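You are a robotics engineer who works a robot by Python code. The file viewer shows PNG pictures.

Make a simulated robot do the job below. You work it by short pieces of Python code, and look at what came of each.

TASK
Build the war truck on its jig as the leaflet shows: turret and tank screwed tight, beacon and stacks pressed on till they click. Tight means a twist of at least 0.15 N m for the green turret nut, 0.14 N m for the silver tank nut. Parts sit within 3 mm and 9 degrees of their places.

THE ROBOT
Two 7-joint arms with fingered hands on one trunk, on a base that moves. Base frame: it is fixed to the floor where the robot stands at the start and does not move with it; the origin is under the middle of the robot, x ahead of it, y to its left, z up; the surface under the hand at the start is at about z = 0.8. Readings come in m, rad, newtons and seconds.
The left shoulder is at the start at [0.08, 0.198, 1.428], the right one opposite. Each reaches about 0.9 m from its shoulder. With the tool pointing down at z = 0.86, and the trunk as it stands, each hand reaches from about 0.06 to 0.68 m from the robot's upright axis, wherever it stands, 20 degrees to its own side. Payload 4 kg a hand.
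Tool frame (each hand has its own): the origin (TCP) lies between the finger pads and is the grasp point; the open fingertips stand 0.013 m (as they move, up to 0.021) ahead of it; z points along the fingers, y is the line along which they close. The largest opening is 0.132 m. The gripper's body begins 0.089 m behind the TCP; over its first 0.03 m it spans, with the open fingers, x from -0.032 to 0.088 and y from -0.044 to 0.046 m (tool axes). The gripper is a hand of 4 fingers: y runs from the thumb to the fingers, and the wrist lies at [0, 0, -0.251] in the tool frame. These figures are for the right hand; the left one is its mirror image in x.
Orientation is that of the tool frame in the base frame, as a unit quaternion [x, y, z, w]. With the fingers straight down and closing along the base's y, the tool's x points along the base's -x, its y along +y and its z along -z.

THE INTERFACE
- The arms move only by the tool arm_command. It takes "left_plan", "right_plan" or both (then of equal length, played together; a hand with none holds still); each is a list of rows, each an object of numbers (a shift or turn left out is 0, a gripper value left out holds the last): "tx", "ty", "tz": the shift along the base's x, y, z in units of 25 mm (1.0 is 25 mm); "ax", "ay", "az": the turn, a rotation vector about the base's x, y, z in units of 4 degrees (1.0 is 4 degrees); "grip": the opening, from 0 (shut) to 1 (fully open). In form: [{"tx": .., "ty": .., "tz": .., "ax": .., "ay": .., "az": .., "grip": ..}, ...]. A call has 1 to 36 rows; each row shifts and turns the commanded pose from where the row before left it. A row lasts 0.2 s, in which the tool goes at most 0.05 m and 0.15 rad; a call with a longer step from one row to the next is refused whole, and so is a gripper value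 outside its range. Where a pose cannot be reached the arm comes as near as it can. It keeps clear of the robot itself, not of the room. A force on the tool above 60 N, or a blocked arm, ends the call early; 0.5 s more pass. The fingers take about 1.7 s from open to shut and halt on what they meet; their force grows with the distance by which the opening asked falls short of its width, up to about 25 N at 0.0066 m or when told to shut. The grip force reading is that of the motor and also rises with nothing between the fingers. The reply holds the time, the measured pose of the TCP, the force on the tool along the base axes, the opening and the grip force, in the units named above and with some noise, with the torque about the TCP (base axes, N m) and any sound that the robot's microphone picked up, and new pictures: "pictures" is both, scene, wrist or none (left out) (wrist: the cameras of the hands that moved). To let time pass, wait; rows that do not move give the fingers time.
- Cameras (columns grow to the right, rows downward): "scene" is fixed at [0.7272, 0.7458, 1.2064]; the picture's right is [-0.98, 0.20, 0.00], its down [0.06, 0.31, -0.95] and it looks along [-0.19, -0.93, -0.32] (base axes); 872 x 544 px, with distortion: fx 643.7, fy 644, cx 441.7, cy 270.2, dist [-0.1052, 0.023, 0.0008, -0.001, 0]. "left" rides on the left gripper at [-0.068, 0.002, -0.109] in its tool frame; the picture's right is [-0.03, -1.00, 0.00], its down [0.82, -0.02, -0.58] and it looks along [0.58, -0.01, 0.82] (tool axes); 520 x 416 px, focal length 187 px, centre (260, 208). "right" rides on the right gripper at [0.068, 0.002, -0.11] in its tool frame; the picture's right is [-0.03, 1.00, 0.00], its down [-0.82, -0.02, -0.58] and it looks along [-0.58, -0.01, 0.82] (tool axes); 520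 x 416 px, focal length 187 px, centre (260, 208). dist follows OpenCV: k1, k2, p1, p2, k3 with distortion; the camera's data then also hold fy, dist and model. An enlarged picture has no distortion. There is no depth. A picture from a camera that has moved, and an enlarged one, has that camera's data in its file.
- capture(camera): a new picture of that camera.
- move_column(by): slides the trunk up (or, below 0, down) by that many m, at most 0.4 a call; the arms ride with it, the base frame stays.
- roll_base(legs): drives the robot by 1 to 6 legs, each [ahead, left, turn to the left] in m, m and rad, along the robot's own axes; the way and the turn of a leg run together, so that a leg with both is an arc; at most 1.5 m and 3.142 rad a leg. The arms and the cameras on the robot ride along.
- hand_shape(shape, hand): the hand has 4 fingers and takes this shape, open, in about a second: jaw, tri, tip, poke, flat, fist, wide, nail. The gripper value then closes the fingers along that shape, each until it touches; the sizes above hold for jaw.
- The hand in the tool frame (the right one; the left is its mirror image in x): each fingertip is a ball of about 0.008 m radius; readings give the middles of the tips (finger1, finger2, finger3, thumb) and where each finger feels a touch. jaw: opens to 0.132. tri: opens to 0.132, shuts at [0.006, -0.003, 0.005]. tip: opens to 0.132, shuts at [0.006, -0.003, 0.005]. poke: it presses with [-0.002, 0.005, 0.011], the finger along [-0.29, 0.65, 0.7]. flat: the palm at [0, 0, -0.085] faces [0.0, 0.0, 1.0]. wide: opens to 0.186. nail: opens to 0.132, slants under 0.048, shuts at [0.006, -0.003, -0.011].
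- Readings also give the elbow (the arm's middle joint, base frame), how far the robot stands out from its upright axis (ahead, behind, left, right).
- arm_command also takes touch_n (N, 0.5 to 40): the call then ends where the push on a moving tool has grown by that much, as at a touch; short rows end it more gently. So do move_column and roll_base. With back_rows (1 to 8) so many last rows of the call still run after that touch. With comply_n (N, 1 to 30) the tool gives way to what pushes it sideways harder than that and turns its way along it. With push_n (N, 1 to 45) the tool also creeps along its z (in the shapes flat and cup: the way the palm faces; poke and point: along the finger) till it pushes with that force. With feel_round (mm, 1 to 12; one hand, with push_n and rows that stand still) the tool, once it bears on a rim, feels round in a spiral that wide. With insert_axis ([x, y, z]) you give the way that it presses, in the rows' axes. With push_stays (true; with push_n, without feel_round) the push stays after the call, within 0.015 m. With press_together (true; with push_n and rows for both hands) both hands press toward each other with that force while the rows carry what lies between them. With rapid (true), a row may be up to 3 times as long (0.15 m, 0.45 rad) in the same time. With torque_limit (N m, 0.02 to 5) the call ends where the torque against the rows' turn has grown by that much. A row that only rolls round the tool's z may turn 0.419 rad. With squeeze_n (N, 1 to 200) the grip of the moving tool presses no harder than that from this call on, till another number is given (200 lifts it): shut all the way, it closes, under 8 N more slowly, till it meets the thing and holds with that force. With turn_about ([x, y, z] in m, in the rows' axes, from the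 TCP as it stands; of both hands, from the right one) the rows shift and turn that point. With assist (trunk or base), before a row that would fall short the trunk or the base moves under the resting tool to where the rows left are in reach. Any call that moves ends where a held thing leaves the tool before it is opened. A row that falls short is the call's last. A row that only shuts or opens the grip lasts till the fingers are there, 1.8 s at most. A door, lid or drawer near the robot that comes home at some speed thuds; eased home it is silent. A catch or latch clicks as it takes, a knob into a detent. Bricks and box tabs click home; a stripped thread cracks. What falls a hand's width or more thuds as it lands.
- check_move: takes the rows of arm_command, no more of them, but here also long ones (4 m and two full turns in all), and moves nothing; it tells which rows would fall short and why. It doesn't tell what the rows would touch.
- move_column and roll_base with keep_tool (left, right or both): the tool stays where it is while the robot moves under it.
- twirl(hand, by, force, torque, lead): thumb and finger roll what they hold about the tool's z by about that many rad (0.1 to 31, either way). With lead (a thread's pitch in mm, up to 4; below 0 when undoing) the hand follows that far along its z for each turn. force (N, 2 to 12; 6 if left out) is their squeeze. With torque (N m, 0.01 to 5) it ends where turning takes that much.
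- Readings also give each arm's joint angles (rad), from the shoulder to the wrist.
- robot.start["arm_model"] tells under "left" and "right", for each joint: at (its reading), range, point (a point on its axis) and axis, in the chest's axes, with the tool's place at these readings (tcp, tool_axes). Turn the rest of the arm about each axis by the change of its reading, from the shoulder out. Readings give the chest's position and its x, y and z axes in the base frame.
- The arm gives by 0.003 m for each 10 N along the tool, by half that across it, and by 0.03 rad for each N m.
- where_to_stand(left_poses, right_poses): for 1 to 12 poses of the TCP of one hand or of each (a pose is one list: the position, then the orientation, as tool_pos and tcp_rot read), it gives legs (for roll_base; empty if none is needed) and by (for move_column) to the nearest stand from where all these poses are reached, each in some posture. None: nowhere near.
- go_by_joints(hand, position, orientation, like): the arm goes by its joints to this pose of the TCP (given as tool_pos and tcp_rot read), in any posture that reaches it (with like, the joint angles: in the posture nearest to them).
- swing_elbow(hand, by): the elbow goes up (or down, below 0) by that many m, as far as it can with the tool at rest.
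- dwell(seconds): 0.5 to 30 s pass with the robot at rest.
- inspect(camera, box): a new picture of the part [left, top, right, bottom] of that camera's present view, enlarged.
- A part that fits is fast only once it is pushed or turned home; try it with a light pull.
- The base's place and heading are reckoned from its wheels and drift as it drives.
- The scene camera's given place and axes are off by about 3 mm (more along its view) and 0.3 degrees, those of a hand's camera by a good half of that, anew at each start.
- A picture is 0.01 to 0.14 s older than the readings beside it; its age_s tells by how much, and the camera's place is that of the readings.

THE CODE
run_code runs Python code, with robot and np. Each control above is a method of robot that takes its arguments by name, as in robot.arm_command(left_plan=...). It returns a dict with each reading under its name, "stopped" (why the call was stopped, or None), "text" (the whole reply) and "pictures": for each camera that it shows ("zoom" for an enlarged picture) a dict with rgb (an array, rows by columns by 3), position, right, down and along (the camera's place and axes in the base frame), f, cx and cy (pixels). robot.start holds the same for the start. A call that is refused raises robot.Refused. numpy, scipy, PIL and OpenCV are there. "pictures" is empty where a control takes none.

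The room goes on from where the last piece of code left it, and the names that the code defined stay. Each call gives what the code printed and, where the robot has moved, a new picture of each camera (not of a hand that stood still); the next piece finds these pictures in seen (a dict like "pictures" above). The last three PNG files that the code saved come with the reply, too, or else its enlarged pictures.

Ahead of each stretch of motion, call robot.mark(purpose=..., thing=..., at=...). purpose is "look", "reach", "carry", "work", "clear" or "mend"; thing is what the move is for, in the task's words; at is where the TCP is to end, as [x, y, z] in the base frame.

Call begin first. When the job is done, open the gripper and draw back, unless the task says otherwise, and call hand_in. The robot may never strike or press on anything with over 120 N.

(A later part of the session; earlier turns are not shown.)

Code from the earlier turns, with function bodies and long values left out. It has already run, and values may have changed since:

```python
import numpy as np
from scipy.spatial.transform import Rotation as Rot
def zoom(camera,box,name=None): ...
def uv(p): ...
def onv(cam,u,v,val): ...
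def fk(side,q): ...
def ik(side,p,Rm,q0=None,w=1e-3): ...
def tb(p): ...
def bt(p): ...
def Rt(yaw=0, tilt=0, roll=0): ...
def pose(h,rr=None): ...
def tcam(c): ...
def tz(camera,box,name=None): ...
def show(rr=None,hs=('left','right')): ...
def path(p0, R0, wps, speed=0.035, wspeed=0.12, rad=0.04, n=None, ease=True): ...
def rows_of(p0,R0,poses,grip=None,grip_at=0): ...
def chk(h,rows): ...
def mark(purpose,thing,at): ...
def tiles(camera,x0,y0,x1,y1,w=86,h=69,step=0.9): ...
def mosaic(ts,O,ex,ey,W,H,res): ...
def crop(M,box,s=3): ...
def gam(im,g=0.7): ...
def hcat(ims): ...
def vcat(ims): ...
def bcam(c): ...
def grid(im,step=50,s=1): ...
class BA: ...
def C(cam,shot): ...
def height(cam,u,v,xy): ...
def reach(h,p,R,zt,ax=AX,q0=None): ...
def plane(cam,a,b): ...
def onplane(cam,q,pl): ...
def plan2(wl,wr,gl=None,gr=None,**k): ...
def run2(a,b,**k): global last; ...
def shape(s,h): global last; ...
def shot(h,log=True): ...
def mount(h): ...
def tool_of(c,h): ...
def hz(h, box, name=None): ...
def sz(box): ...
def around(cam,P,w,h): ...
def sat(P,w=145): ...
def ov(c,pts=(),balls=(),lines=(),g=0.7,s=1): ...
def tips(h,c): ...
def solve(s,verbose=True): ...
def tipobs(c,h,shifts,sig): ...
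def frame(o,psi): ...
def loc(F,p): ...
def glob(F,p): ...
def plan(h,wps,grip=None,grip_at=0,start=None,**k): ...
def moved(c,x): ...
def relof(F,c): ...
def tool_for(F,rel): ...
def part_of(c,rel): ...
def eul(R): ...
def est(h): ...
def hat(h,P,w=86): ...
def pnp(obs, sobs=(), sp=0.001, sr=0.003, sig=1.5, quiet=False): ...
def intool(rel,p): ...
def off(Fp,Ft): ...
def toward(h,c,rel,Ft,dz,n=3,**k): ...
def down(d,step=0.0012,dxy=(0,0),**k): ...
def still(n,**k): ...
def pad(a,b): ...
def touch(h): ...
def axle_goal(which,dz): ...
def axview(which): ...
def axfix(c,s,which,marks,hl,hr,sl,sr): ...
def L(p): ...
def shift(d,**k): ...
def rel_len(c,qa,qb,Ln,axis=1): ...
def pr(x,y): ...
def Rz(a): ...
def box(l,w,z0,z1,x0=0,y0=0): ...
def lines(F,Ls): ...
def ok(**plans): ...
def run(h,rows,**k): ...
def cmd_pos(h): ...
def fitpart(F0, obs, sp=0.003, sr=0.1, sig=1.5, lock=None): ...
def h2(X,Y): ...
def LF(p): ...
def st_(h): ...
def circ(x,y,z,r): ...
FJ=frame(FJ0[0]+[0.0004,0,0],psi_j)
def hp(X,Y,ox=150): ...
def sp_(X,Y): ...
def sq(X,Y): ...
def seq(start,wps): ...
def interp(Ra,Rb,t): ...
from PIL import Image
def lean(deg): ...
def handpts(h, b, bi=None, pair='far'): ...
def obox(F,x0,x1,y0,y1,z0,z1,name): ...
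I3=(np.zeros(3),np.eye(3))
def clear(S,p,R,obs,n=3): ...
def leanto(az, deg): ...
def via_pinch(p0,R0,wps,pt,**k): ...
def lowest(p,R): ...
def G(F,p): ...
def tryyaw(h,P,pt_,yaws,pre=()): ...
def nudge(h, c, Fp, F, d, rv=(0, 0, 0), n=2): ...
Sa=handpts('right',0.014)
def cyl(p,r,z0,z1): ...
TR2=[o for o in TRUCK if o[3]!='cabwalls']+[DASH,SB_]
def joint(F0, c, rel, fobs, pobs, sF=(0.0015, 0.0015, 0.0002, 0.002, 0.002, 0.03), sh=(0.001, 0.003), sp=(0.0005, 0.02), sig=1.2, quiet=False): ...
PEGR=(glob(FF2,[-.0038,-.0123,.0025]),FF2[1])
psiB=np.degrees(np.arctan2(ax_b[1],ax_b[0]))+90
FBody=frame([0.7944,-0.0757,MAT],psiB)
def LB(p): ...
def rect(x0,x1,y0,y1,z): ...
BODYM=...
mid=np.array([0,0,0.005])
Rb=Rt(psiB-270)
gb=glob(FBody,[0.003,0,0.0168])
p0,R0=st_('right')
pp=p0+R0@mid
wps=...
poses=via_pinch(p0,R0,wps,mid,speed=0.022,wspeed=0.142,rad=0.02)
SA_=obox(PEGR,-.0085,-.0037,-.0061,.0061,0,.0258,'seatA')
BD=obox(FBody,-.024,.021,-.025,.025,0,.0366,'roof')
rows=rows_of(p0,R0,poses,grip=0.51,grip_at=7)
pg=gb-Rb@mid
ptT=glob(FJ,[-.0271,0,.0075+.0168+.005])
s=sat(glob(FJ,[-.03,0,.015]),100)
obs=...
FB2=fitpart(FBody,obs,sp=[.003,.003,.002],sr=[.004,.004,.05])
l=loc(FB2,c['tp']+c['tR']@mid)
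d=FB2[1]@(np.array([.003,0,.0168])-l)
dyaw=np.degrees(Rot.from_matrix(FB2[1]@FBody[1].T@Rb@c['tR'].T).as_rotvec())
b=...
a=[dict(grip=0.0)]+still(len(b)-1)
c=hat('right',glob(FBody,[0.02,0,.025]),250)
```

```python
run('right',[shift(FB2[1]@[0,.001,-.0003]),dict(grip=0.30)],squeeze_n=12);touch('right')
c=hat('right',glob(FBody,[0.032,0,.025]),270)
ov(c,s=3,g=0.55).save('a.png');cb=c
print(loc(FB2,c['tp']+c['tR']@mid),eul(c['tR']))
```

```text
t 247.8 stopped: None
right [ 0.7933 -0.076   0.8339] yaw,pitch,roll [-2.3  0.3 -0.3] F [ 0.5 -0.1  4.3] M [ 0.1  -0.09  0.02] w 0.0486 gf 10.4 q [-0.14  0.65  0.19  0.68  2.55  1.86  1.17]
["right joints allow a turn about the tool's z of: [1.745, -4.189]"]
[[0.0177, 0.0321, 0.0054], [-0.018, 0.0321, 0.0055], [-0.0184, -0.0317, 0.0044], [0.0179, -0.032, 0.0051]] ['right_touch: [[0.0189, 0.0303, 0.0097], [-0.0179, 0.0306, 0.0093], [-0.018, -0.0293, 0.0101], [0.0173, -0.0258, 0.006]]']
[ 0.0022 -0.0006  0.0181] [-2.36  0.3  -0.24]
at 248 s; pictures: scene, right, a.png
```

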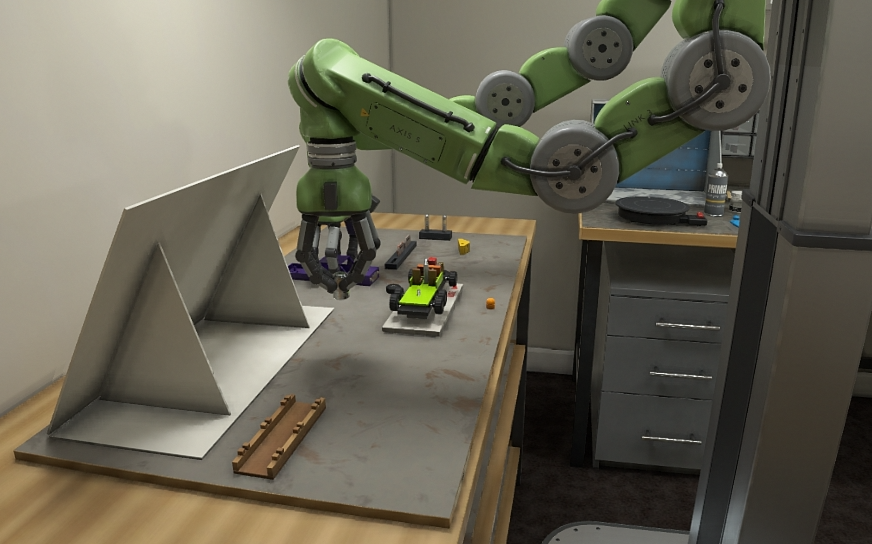

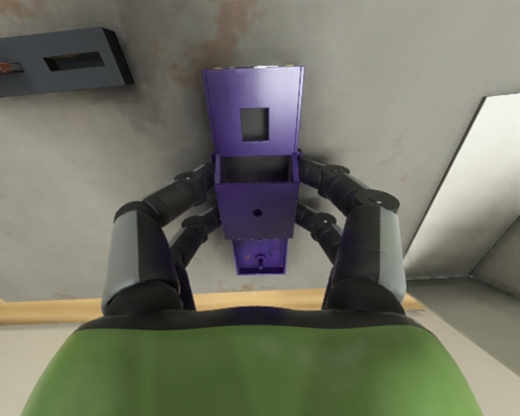

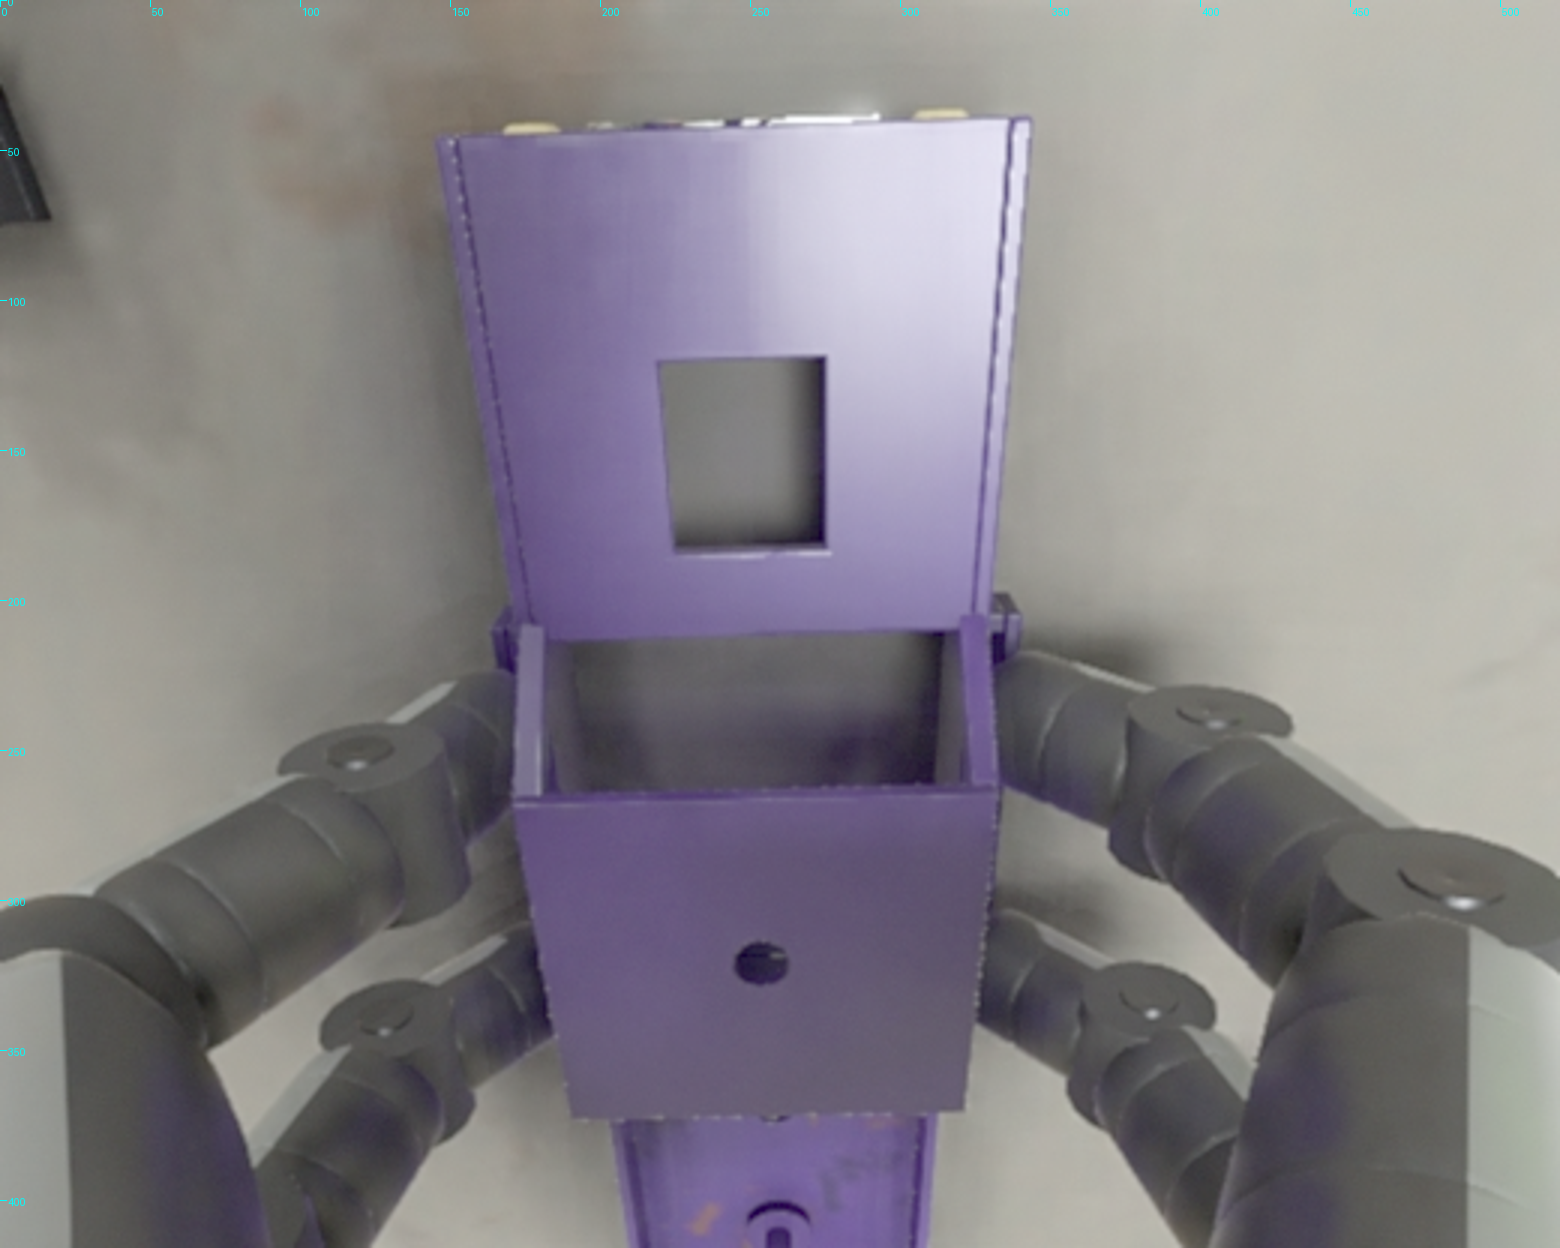

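```python
def bodyobs(cam,px):
    K=[(76.6,25.5,19.3),(76.6,-25.5,19.3),(58.8,8.2,19.3),(58.8,-8.2,19.3),(41,-8.2,19.3),(41,8.2,19.3),(20.8,24.9,36.6),(20.8,-24.9,36.6),(-23.8,24.9,36.6),(-23.8,-24.9,36.6),(0,0,36.6)]
    return [(cam,k,None,q) for k,q in zip(K,px) if q]
obs=bodyobs(cb,[(145.5,46),(344,38.5),(219,120),(275.5,118),(277,184.5),(224.5,185.5),(171,267.5),(333,263.5),(190.5,373),(321.5,370),(253.7,321)])
FB3=fitpart(FB2,obs,sp=[.003,.003,.003],sr=[.004,.004,.05]);relY=relof(FB3,cb);print(loc(FB3,cb['tp']+cb['tR']@mid))
BT=(glob(FJ,[-.0301,0,.0075]),FJ[1]);ptY,RgY=tool_for(BT,relY);print(ptY,eul(RgY))
p0,R0=cmd_pos('right'),cb['tR']
wps=[(p0+[0,0,0.045],R0),(np.array([0.735,-0.04,0.945]),Rt(25)),(ptY+[0.01,-0.003,0.068],Rz(-8)@RgY),(ptY+[0,0,0.056],RgY),(ptY+[0,0,0.031],RgY)]
poses=path(p0,R0,wps,speed=0.018,wspeed=0.11,rad=0.02)
Sy=[(intool(relY,[x_/1e3,y_/1e3,.002]),.002) for x_ in np.linspace(-99,75,30) for y_ in(-24,24)]+[(intool(relY,[x_/1e3,y_/1e3,.002]),.002) for x_ in list(np.linspace(-99,-23,12))+[75] for y_ in np.linspace(-24,24,9)]
LH=obox(I3,.61,.72,.195,.28,.89,1.1,'lefthand')
print(len(poses),[clear(Sy,p,R,TR2+[SA_,LH],1)[0][:2] for p,R in poses][::2])
mark('carry','body',ptY)
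run('right',rows_of(p0,R0,poses));touch('right');touch('left')
c=hat('right',glob(BT,[0.045,0,.04]),300);Fp=part_of(c,relY);off(Fp,BT)
s=sat(glob(FJ,[-.04,0,.035]),120)
ov(c,s=3,g=0.55,lines=lines(Fp,BODYM)).save('a.png');ov(s,s=2,g=0.55,lines=lines(Fp,BODYM)).save('b.png')
```

```text
fit res [ 0.7 -0.4 -0.5  0.1 -0.1  0.6  0.6  0.8 -0.9 -1.9 -0.5 -1.4 -0.   0.8 -0.2  0.9  0.  -0.2  0.6  0.3  0.2 -0.1]
[0.002  0.     0.0178]
[0.5971 0.0319 0.8761] [91.4  -0.27 -0.3 ]
22 [(np.float64(75.5), 'jig'), (np.float64(78.2), 'jig'), (np.float64(65.1), 'wheel'), (np.float64(56.1), 'wheel'), (np.float64(59.2), 'engine'), (np.float64(48.3), 'engine'), (np.float64(42.7), 'engine'), (np.float64(41.4), 'engine'), (np.float64(25.5), 'post'), (np.float64(24.1), 'post'), (np.float64(9.6), 'seatB')]
t 252.6 stopped: None
right [0.5971 0.0318 0.9066] yaw,pitch,roll [91.3 -0.3 -0.2] F [ 0.2 -0.6  0. ] M [-0.02  0.02  0.01] w 0.0479 gf 12.0 q [-0.49 -0.3   1.09  1.07  2.24  2.38 -0.42]
["right joints allow a turn about the tool's z of: [3.84, -2.793]"]
[[0.0177, 0.0321, 0.0054], [-0.018, 0.0321, 0.0055], [-0.0184, -0.0317, 0.0044], [0.0177, -0.0305, 0.0056]] ['right_touch: [[0.0193, 0.03, 0.0111], [-0.0178, 0.0296, 0.0104], [-0.0177, -0.0297, 0.0109], [0.0177, -0.0252, 0.005]]']
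[[-0.0172, 0.0171, 0.0045], [0.0178, 0.0081, 0.0034], [0.0183, -0.0085, 0.003], [-0.0173, -0.0158, 0.0061]] ['left_touch: [[-0.0198, 0.0118, 0.0059], -, -, [-0.0189, -0.0113, 0.0067]]']
part vs place: mm [ 0.08  0.14 30.5 ] deg [-0.    0.13 -0.1 ]
at 253 s; pictures: scene, right, a.png, b.png
```

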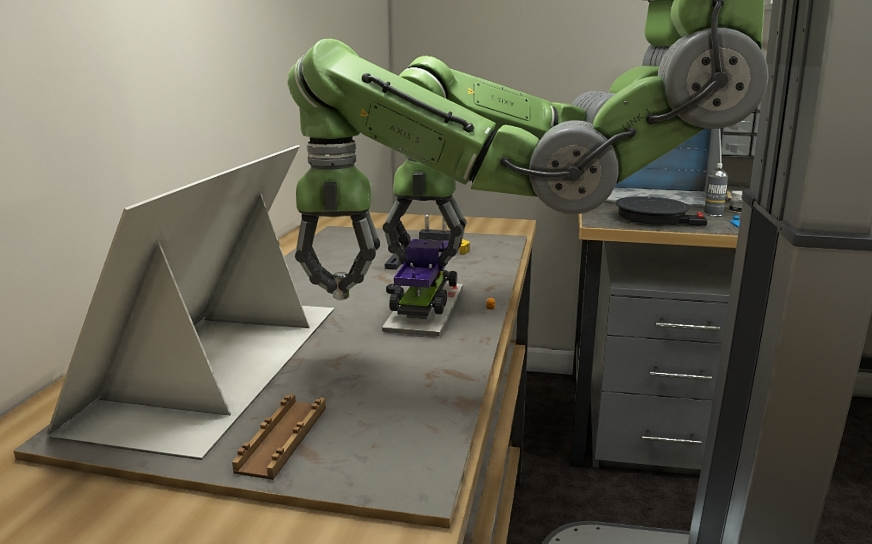

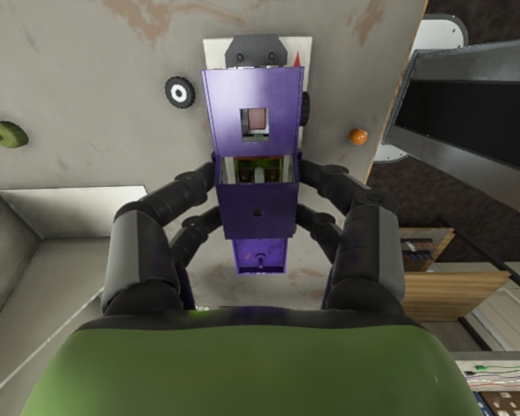

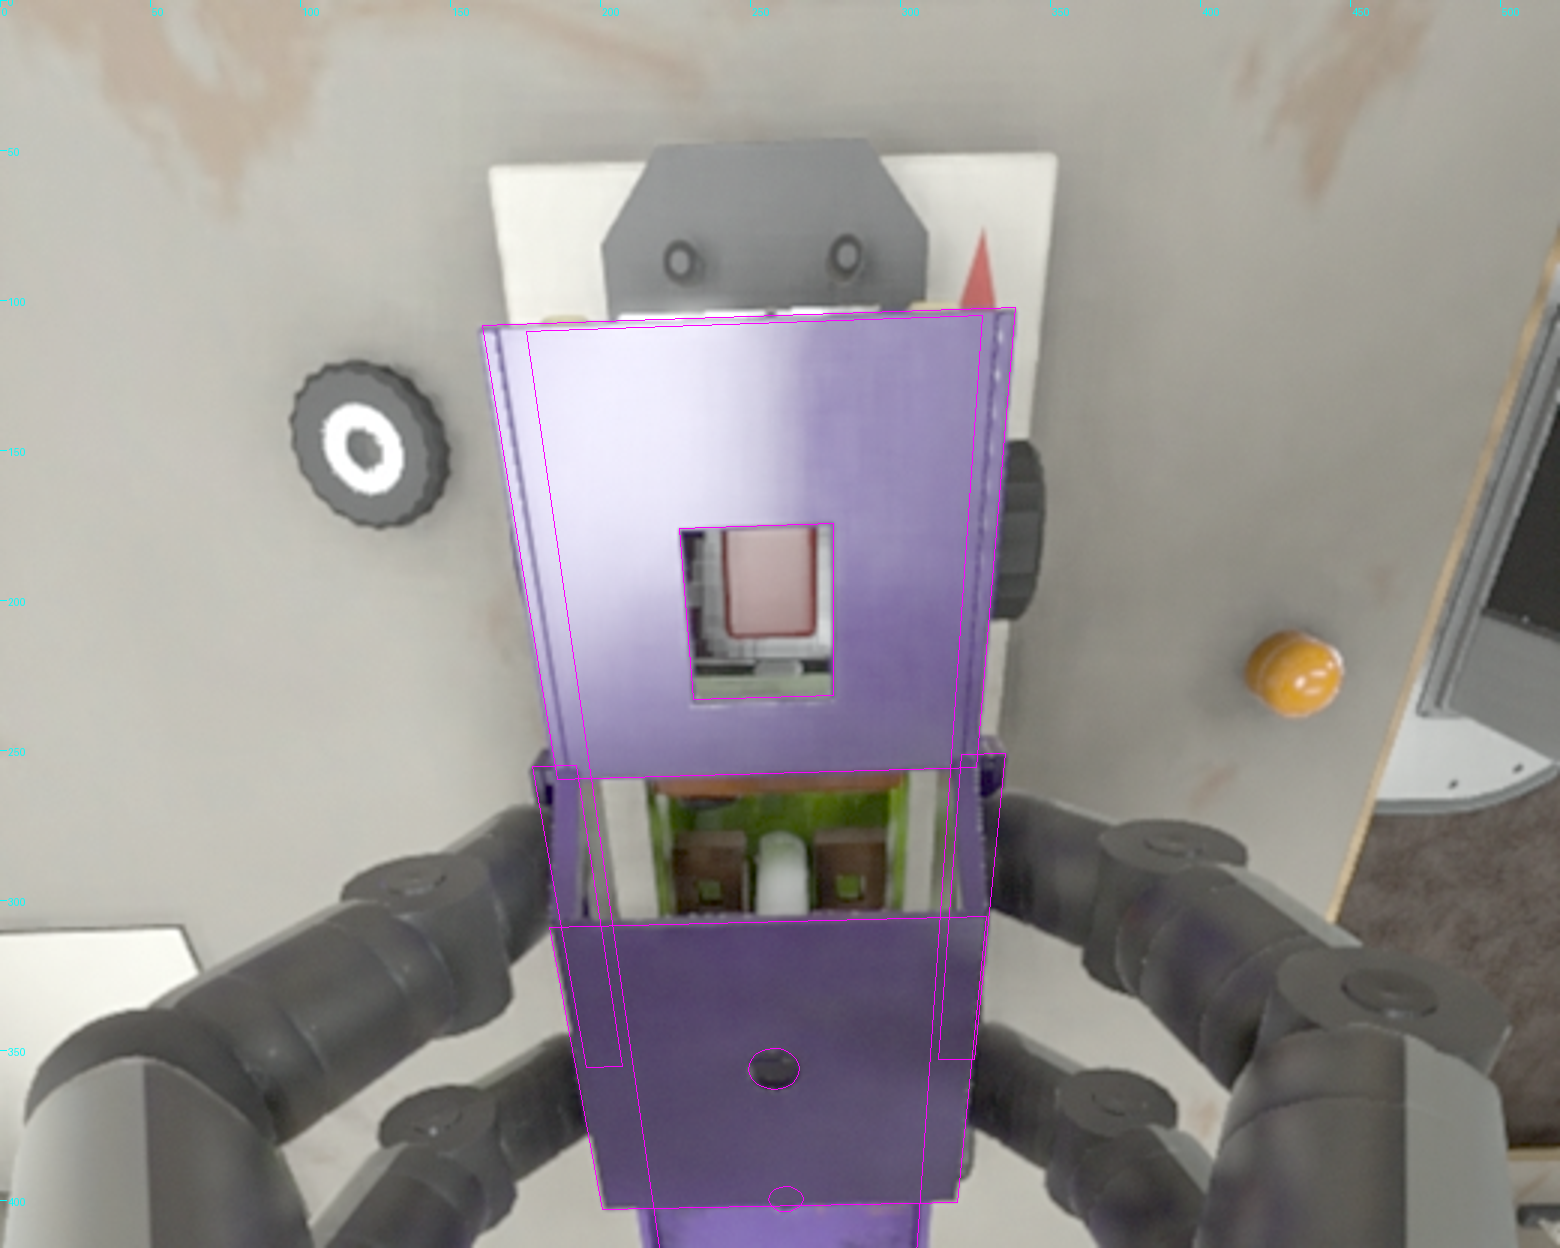

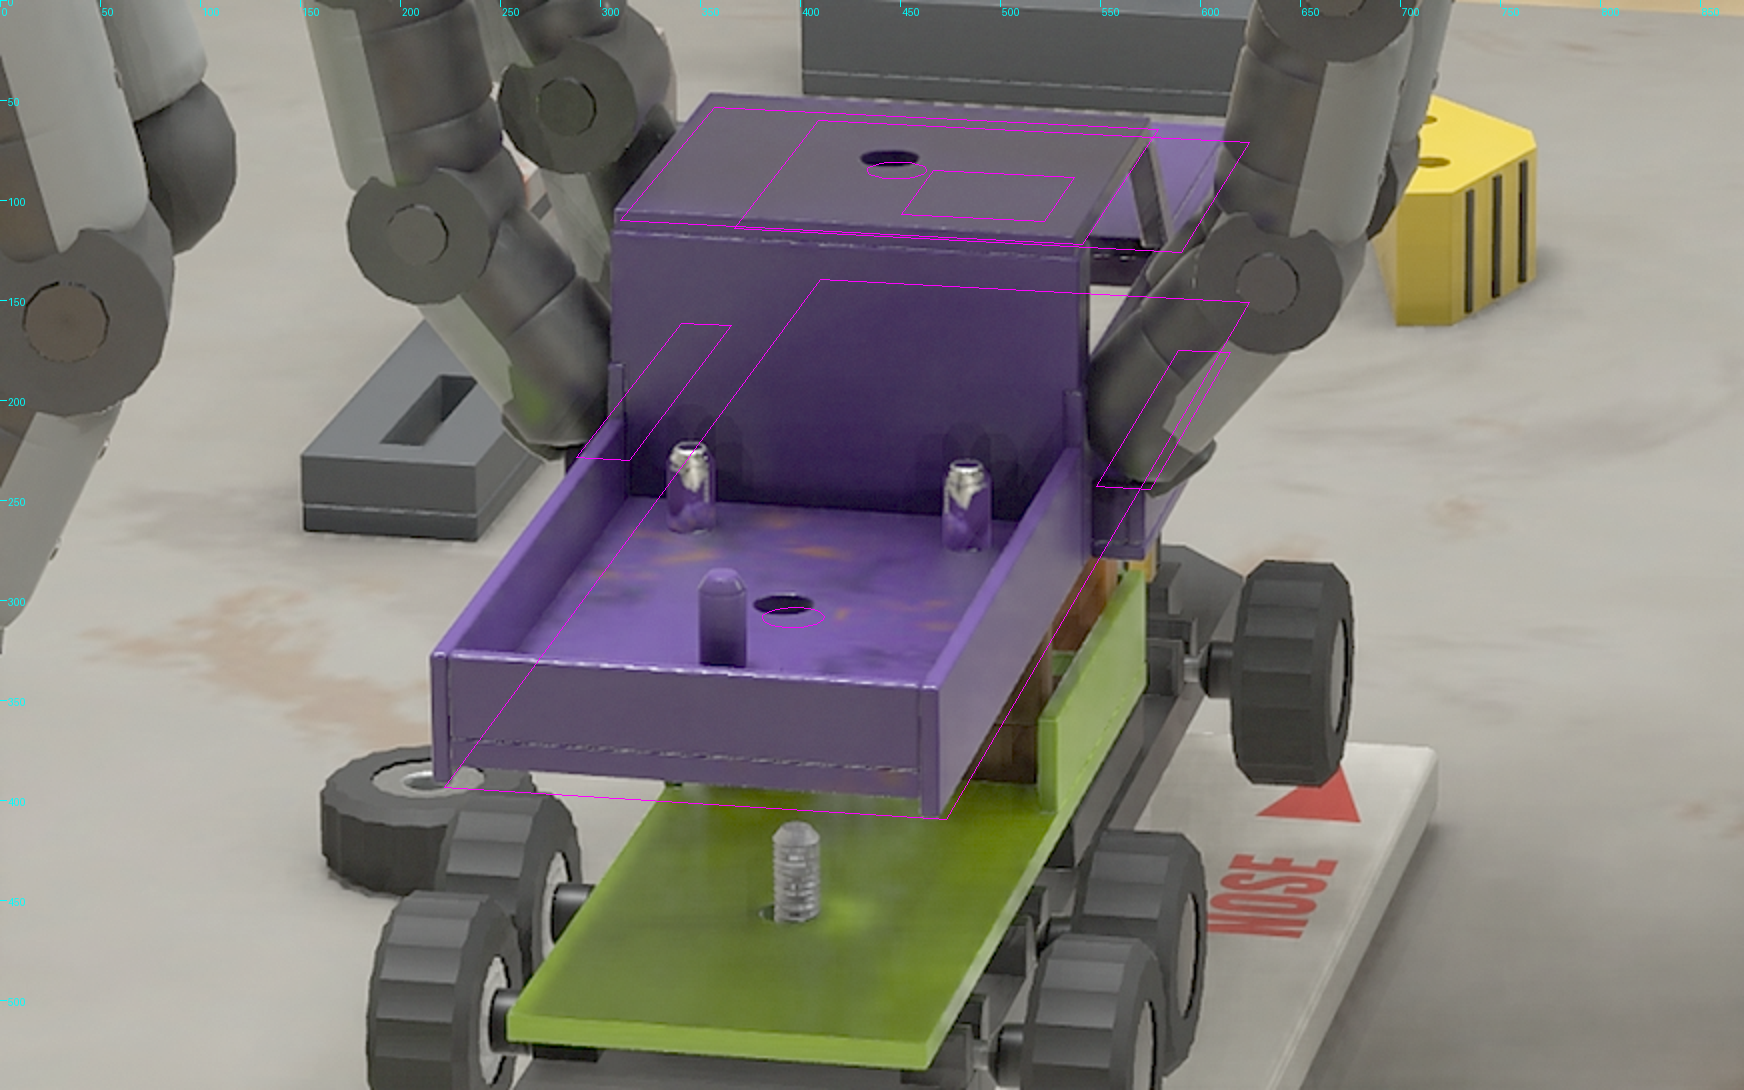

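```python
fobs=[('h',(54.6,10.9,11.8),None,(226.5,87)),('h',(54.6,-10.9,11.8),None,(282,85.3)),(s,(-83.7,0,18.2),None,(398,414)),(s,(-83.7,0,9.5),None,(398.5,456))]
pobs=[(s,(0,0,36.6),None,(445,79)),(s,(-54,0,3.9),None,(391.5,302)),(s,(-23.8,24.9,36.6),None,(307.5,104)),(s,(-23.8,-24.9,36.6),None,(540.5,117)),(s,(20.8,24.9,36.6),None,(355,47)),(s,(20.8,-24.9,36.6),None,(576,59))]+bodyobs('h',[(160.5,109),(338.5,103.5),(226.5,176),(278,174),None,None,(183.5,309),(329.5,305.5),(200.5,403.5),(319.5,401),(257.5,356.5)])
FJ2,cm,relY2,x=joint(FJ,c,relY,fobs,pobs,sF=(.0007,.0007,.0002,.002,.002,.01),sh=(.0012,.003),sp=(.0005,.005))
off(FJ2,FJ);BT=(glob(FJ2,[-.0299,0,.0075]),FJ2[1]);Fp=part_of(cm,relY2);off(Fp,BT);print(cmd_pos('right'),cm['tp'])
Image.new('RGB',(8,8)).save('a.png')
```

```text
res [-0.1  0.1  0.1 -0.2  0.   1.8  0.  -1.2  0.6  0.2  1.1  0.3 -0.1 -0.3 -2.3 -0.4 -0.4  0.3  0.5  0.2  0.4 -0.4  0.1 -0.9 -0.1  0.3 -0.1  0.7 -0.3
  0.3 -0.5  0.2  0.3 -0.1 -0.3 -0.1  0.4  0.1] 
x [ 0.1  0.   0.   0.3  0.  -2.6  0.7 -0.4  1.1 -0.2 -1.  -0.3 -0.  -0.1 -0.1  3.  -0.5  1. ]
part vs place: mm [-0.    0.1   0.03] deg [-0.    0.02 -0.15]
part vs place: mm [ 0.27  0.82 31.67] deg [ 0.22  0.12 -0.03]
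[0.5978 0.0322 0.9073] [0.598  0.0313 0.9077]
at 253 s; pictures: scene, a.png
```

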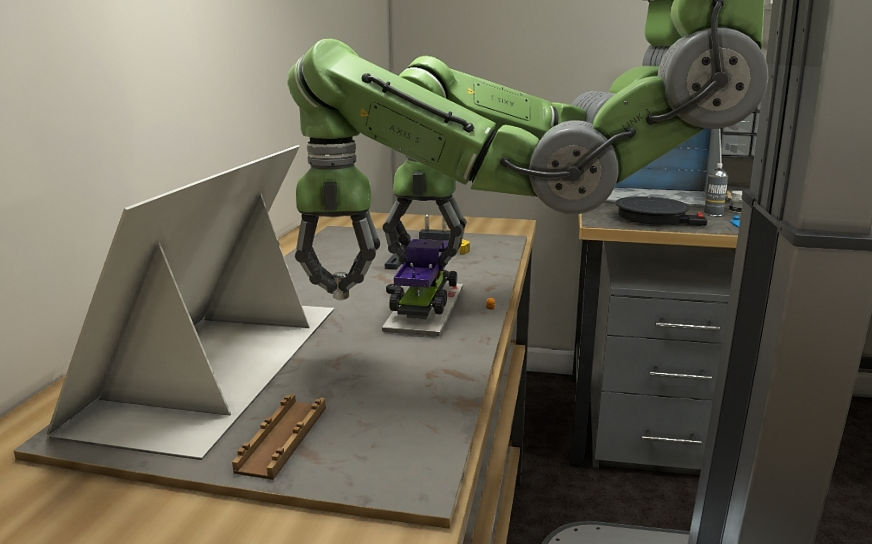

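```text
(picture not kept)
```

```python
relY=relY2
dxy=BT[1]@np.array([-.0002,-.0008,0])
run('right',down(.012,.003,dxy=dxy[:2])+down(.0075,.0015),touch_n=2.5)
c=hat('right',glob(BT,[0.045,0,.025]),300);cm=moved(c,x);Fp=part_of(cm,relY);off(Fp,BT)
s=sat(glob(FJ,[-.04,0,.025]),120)
ov(cm,s=3,g=0.55,pts=[G(FJ2,(54.6,10.9,11.8)),G(FJ2,(54.6,-10.9,11.8))]).save('a.png');ov(s,s=2,g=0.55,lines=lines(Fp,BODYM)).save('b.png')
```

```text
t 254.8 stopped: None
right [0.5968 0.0316 0.8881] yaw,pitch,roll [91.1 -0.3 -0.2] F [-0.1 -0.2 -0.7] M [ 0.02 -0.01  0.01] w 0.0479 gf 11.9 q [-0.49 -0.28  1.03  1.09  2.28  2.31 -0.38]
["right joints allow a turn about the tool's z of: [3.665, -2.793]"]
part vs place: mm [ 0.41  0.14 13.21] deg [ 0.26  0.11 -0.15]
at 255 s; pictures: scene, right, a.png, b.png
```

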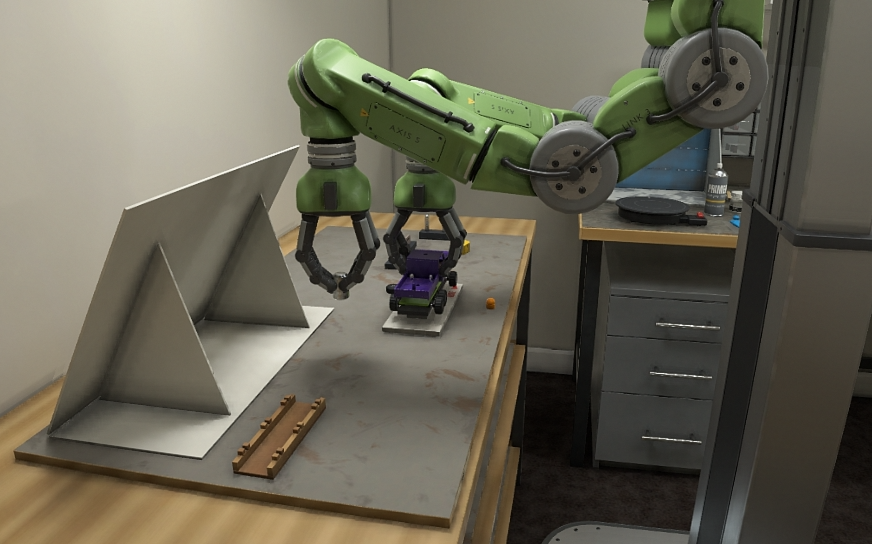

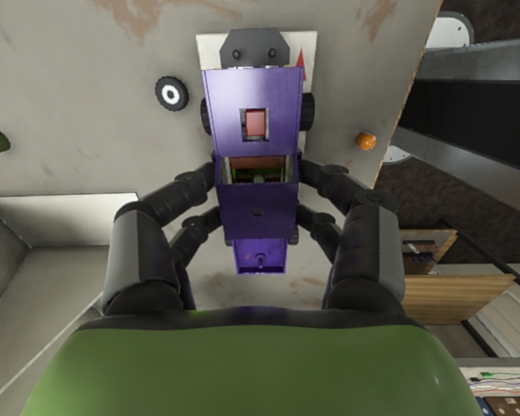

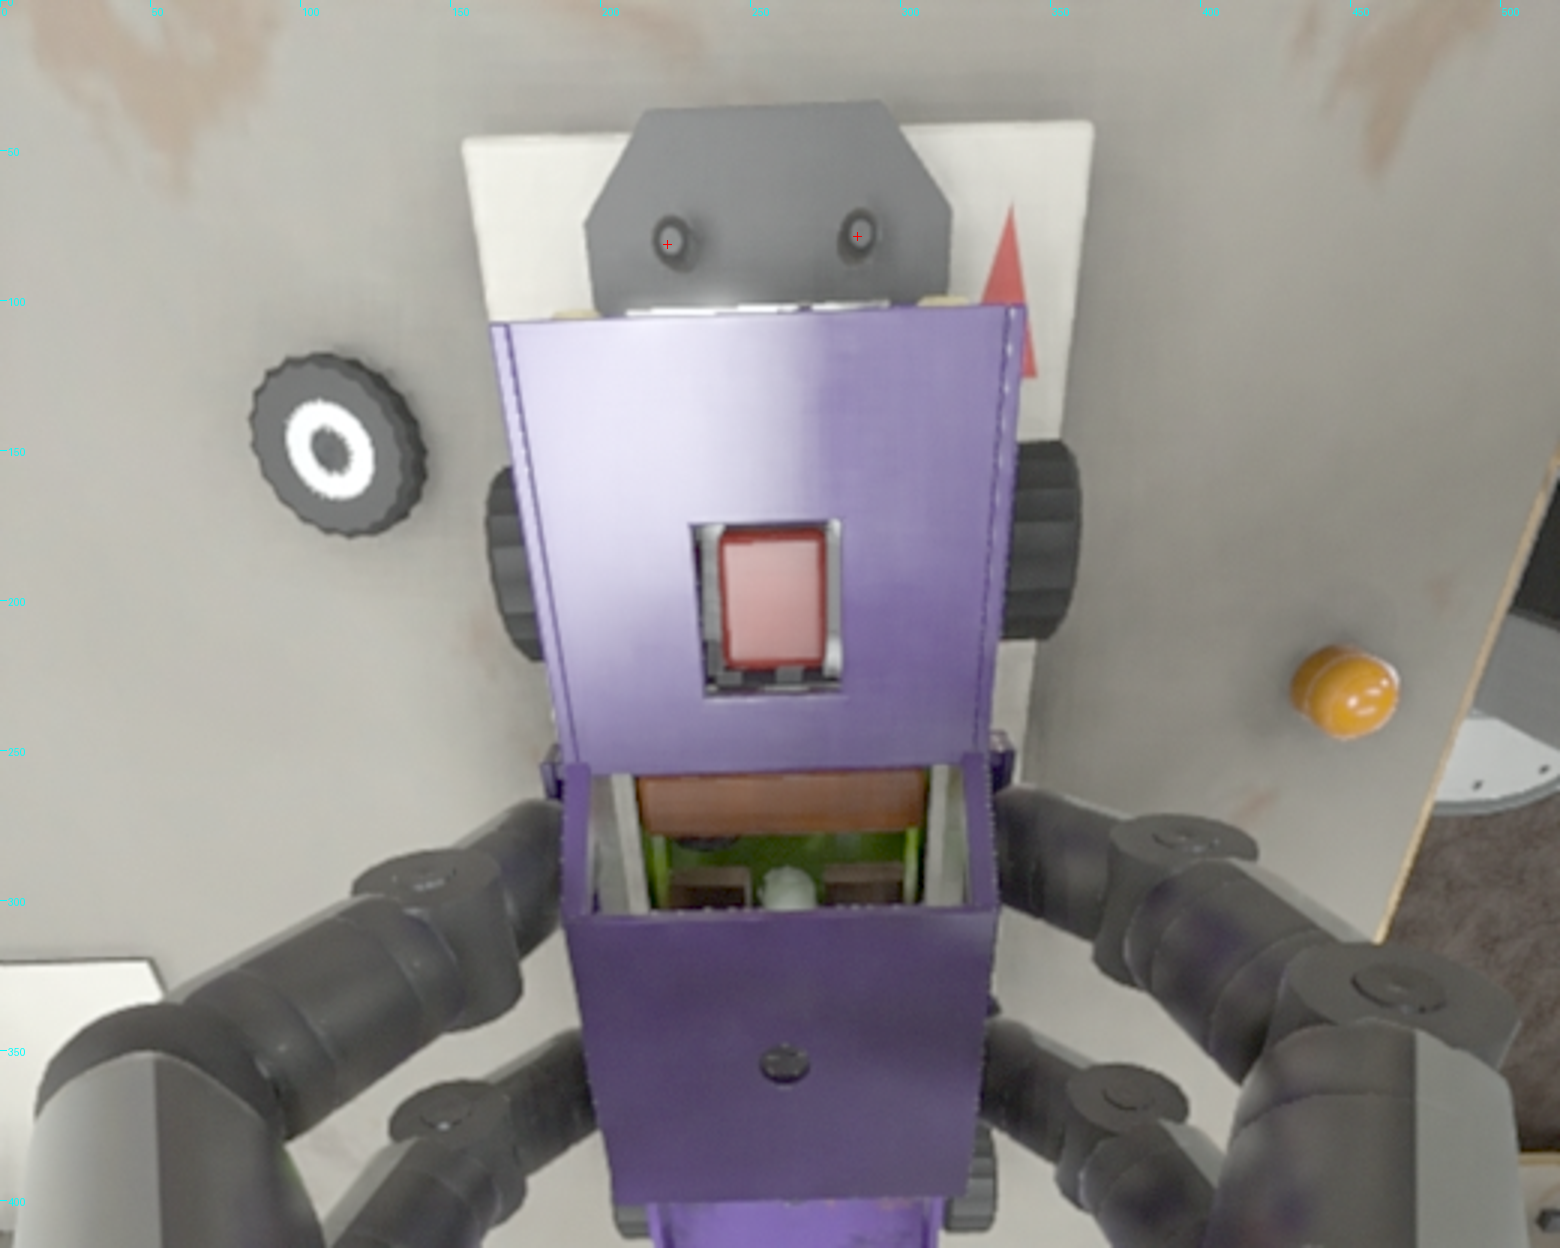

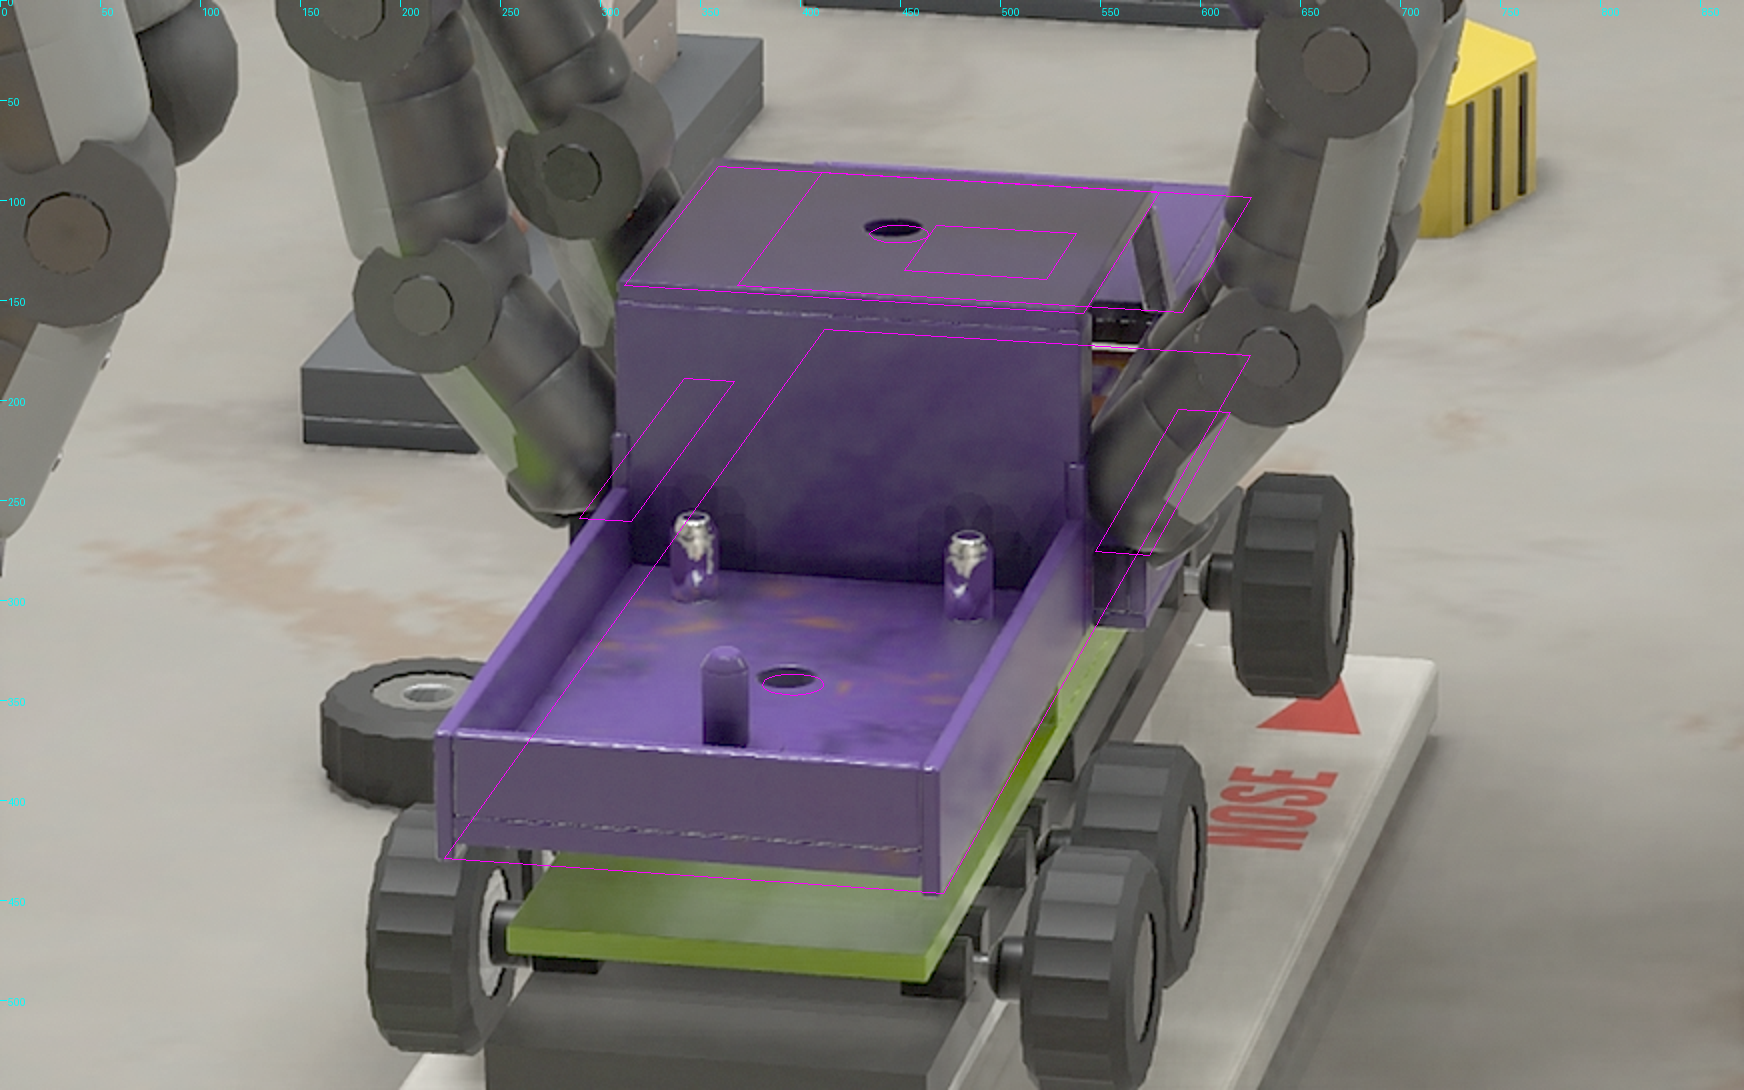

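```python
dxy=BT[1]@np.array([0,-.0003,0]);z0=cmd_pos('right')[2]
run('right',down(.0156,.0012,dxy=dxy[:2]),touch_n=3.0);print('sank',z0-cmd_pos('right')[2]);touch('right')
c=hat('right',glob(BT,[0.045,0,.025]),300);cm=moved(c,x);Fp=part_of(cm,relY);off(Fp,BT)
s=sat(glob(FJ,[-.04,0,.025]),120)
ov(cm,s=2,g=0.55,pts=[G(FJ2,(54.6,10.9,11.8)),G(FJ2,(54.6,-10.9,11.8))]).save('a.png');ov(s,s=2,g=0.55,lines=lines(BT,BODYM)).save('b.png')
```

```text
t 258.1 stopped: stopped in row 13 (right hand): the force on the tool changed by as much as was asked; the commanded pose now lies on the row's line, as far along as the tool got
right [0.5965 0.0329 0.8738] yaw,pitch,roll [91.6 -0.1 -0.2] F [-0.1  0.3 -0.7] M [0.05 0.02 0.  ] w 0.0479 gf 12.6 q [-0.49 -0.26  0.99  1.09  2.32  2.27 -0.35]
["right joints allow a turn about the tool's z of: [3.491, -2.793]", "stopped in row 13 (right hand): the force on the tool changed by as much as was asked; the commanded pose now lies on the row's line, as far along as the tool got"]
sank 0.012894416001158038
[[0.0177, 0.0321, 0.0054], [-0.018, 0.0321, 0.0055], [-0.0184, -0.0317, 0.0044], [0.0191, -0.0308, 0.0047]] ['right_touch: [[0.0191, 0.0296, 0.0111], [-0.0181, 0.03, 0.0115], [-0.0184, -0.0302, 0.0114], [0.0179, -0.0257, 0.0049]]']
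part vs place: mm [-0.39  0.38 -0.35] deg [0.04 0.14 0.17]
at 258 s; pictures: scene, right, a.png, b.png
```

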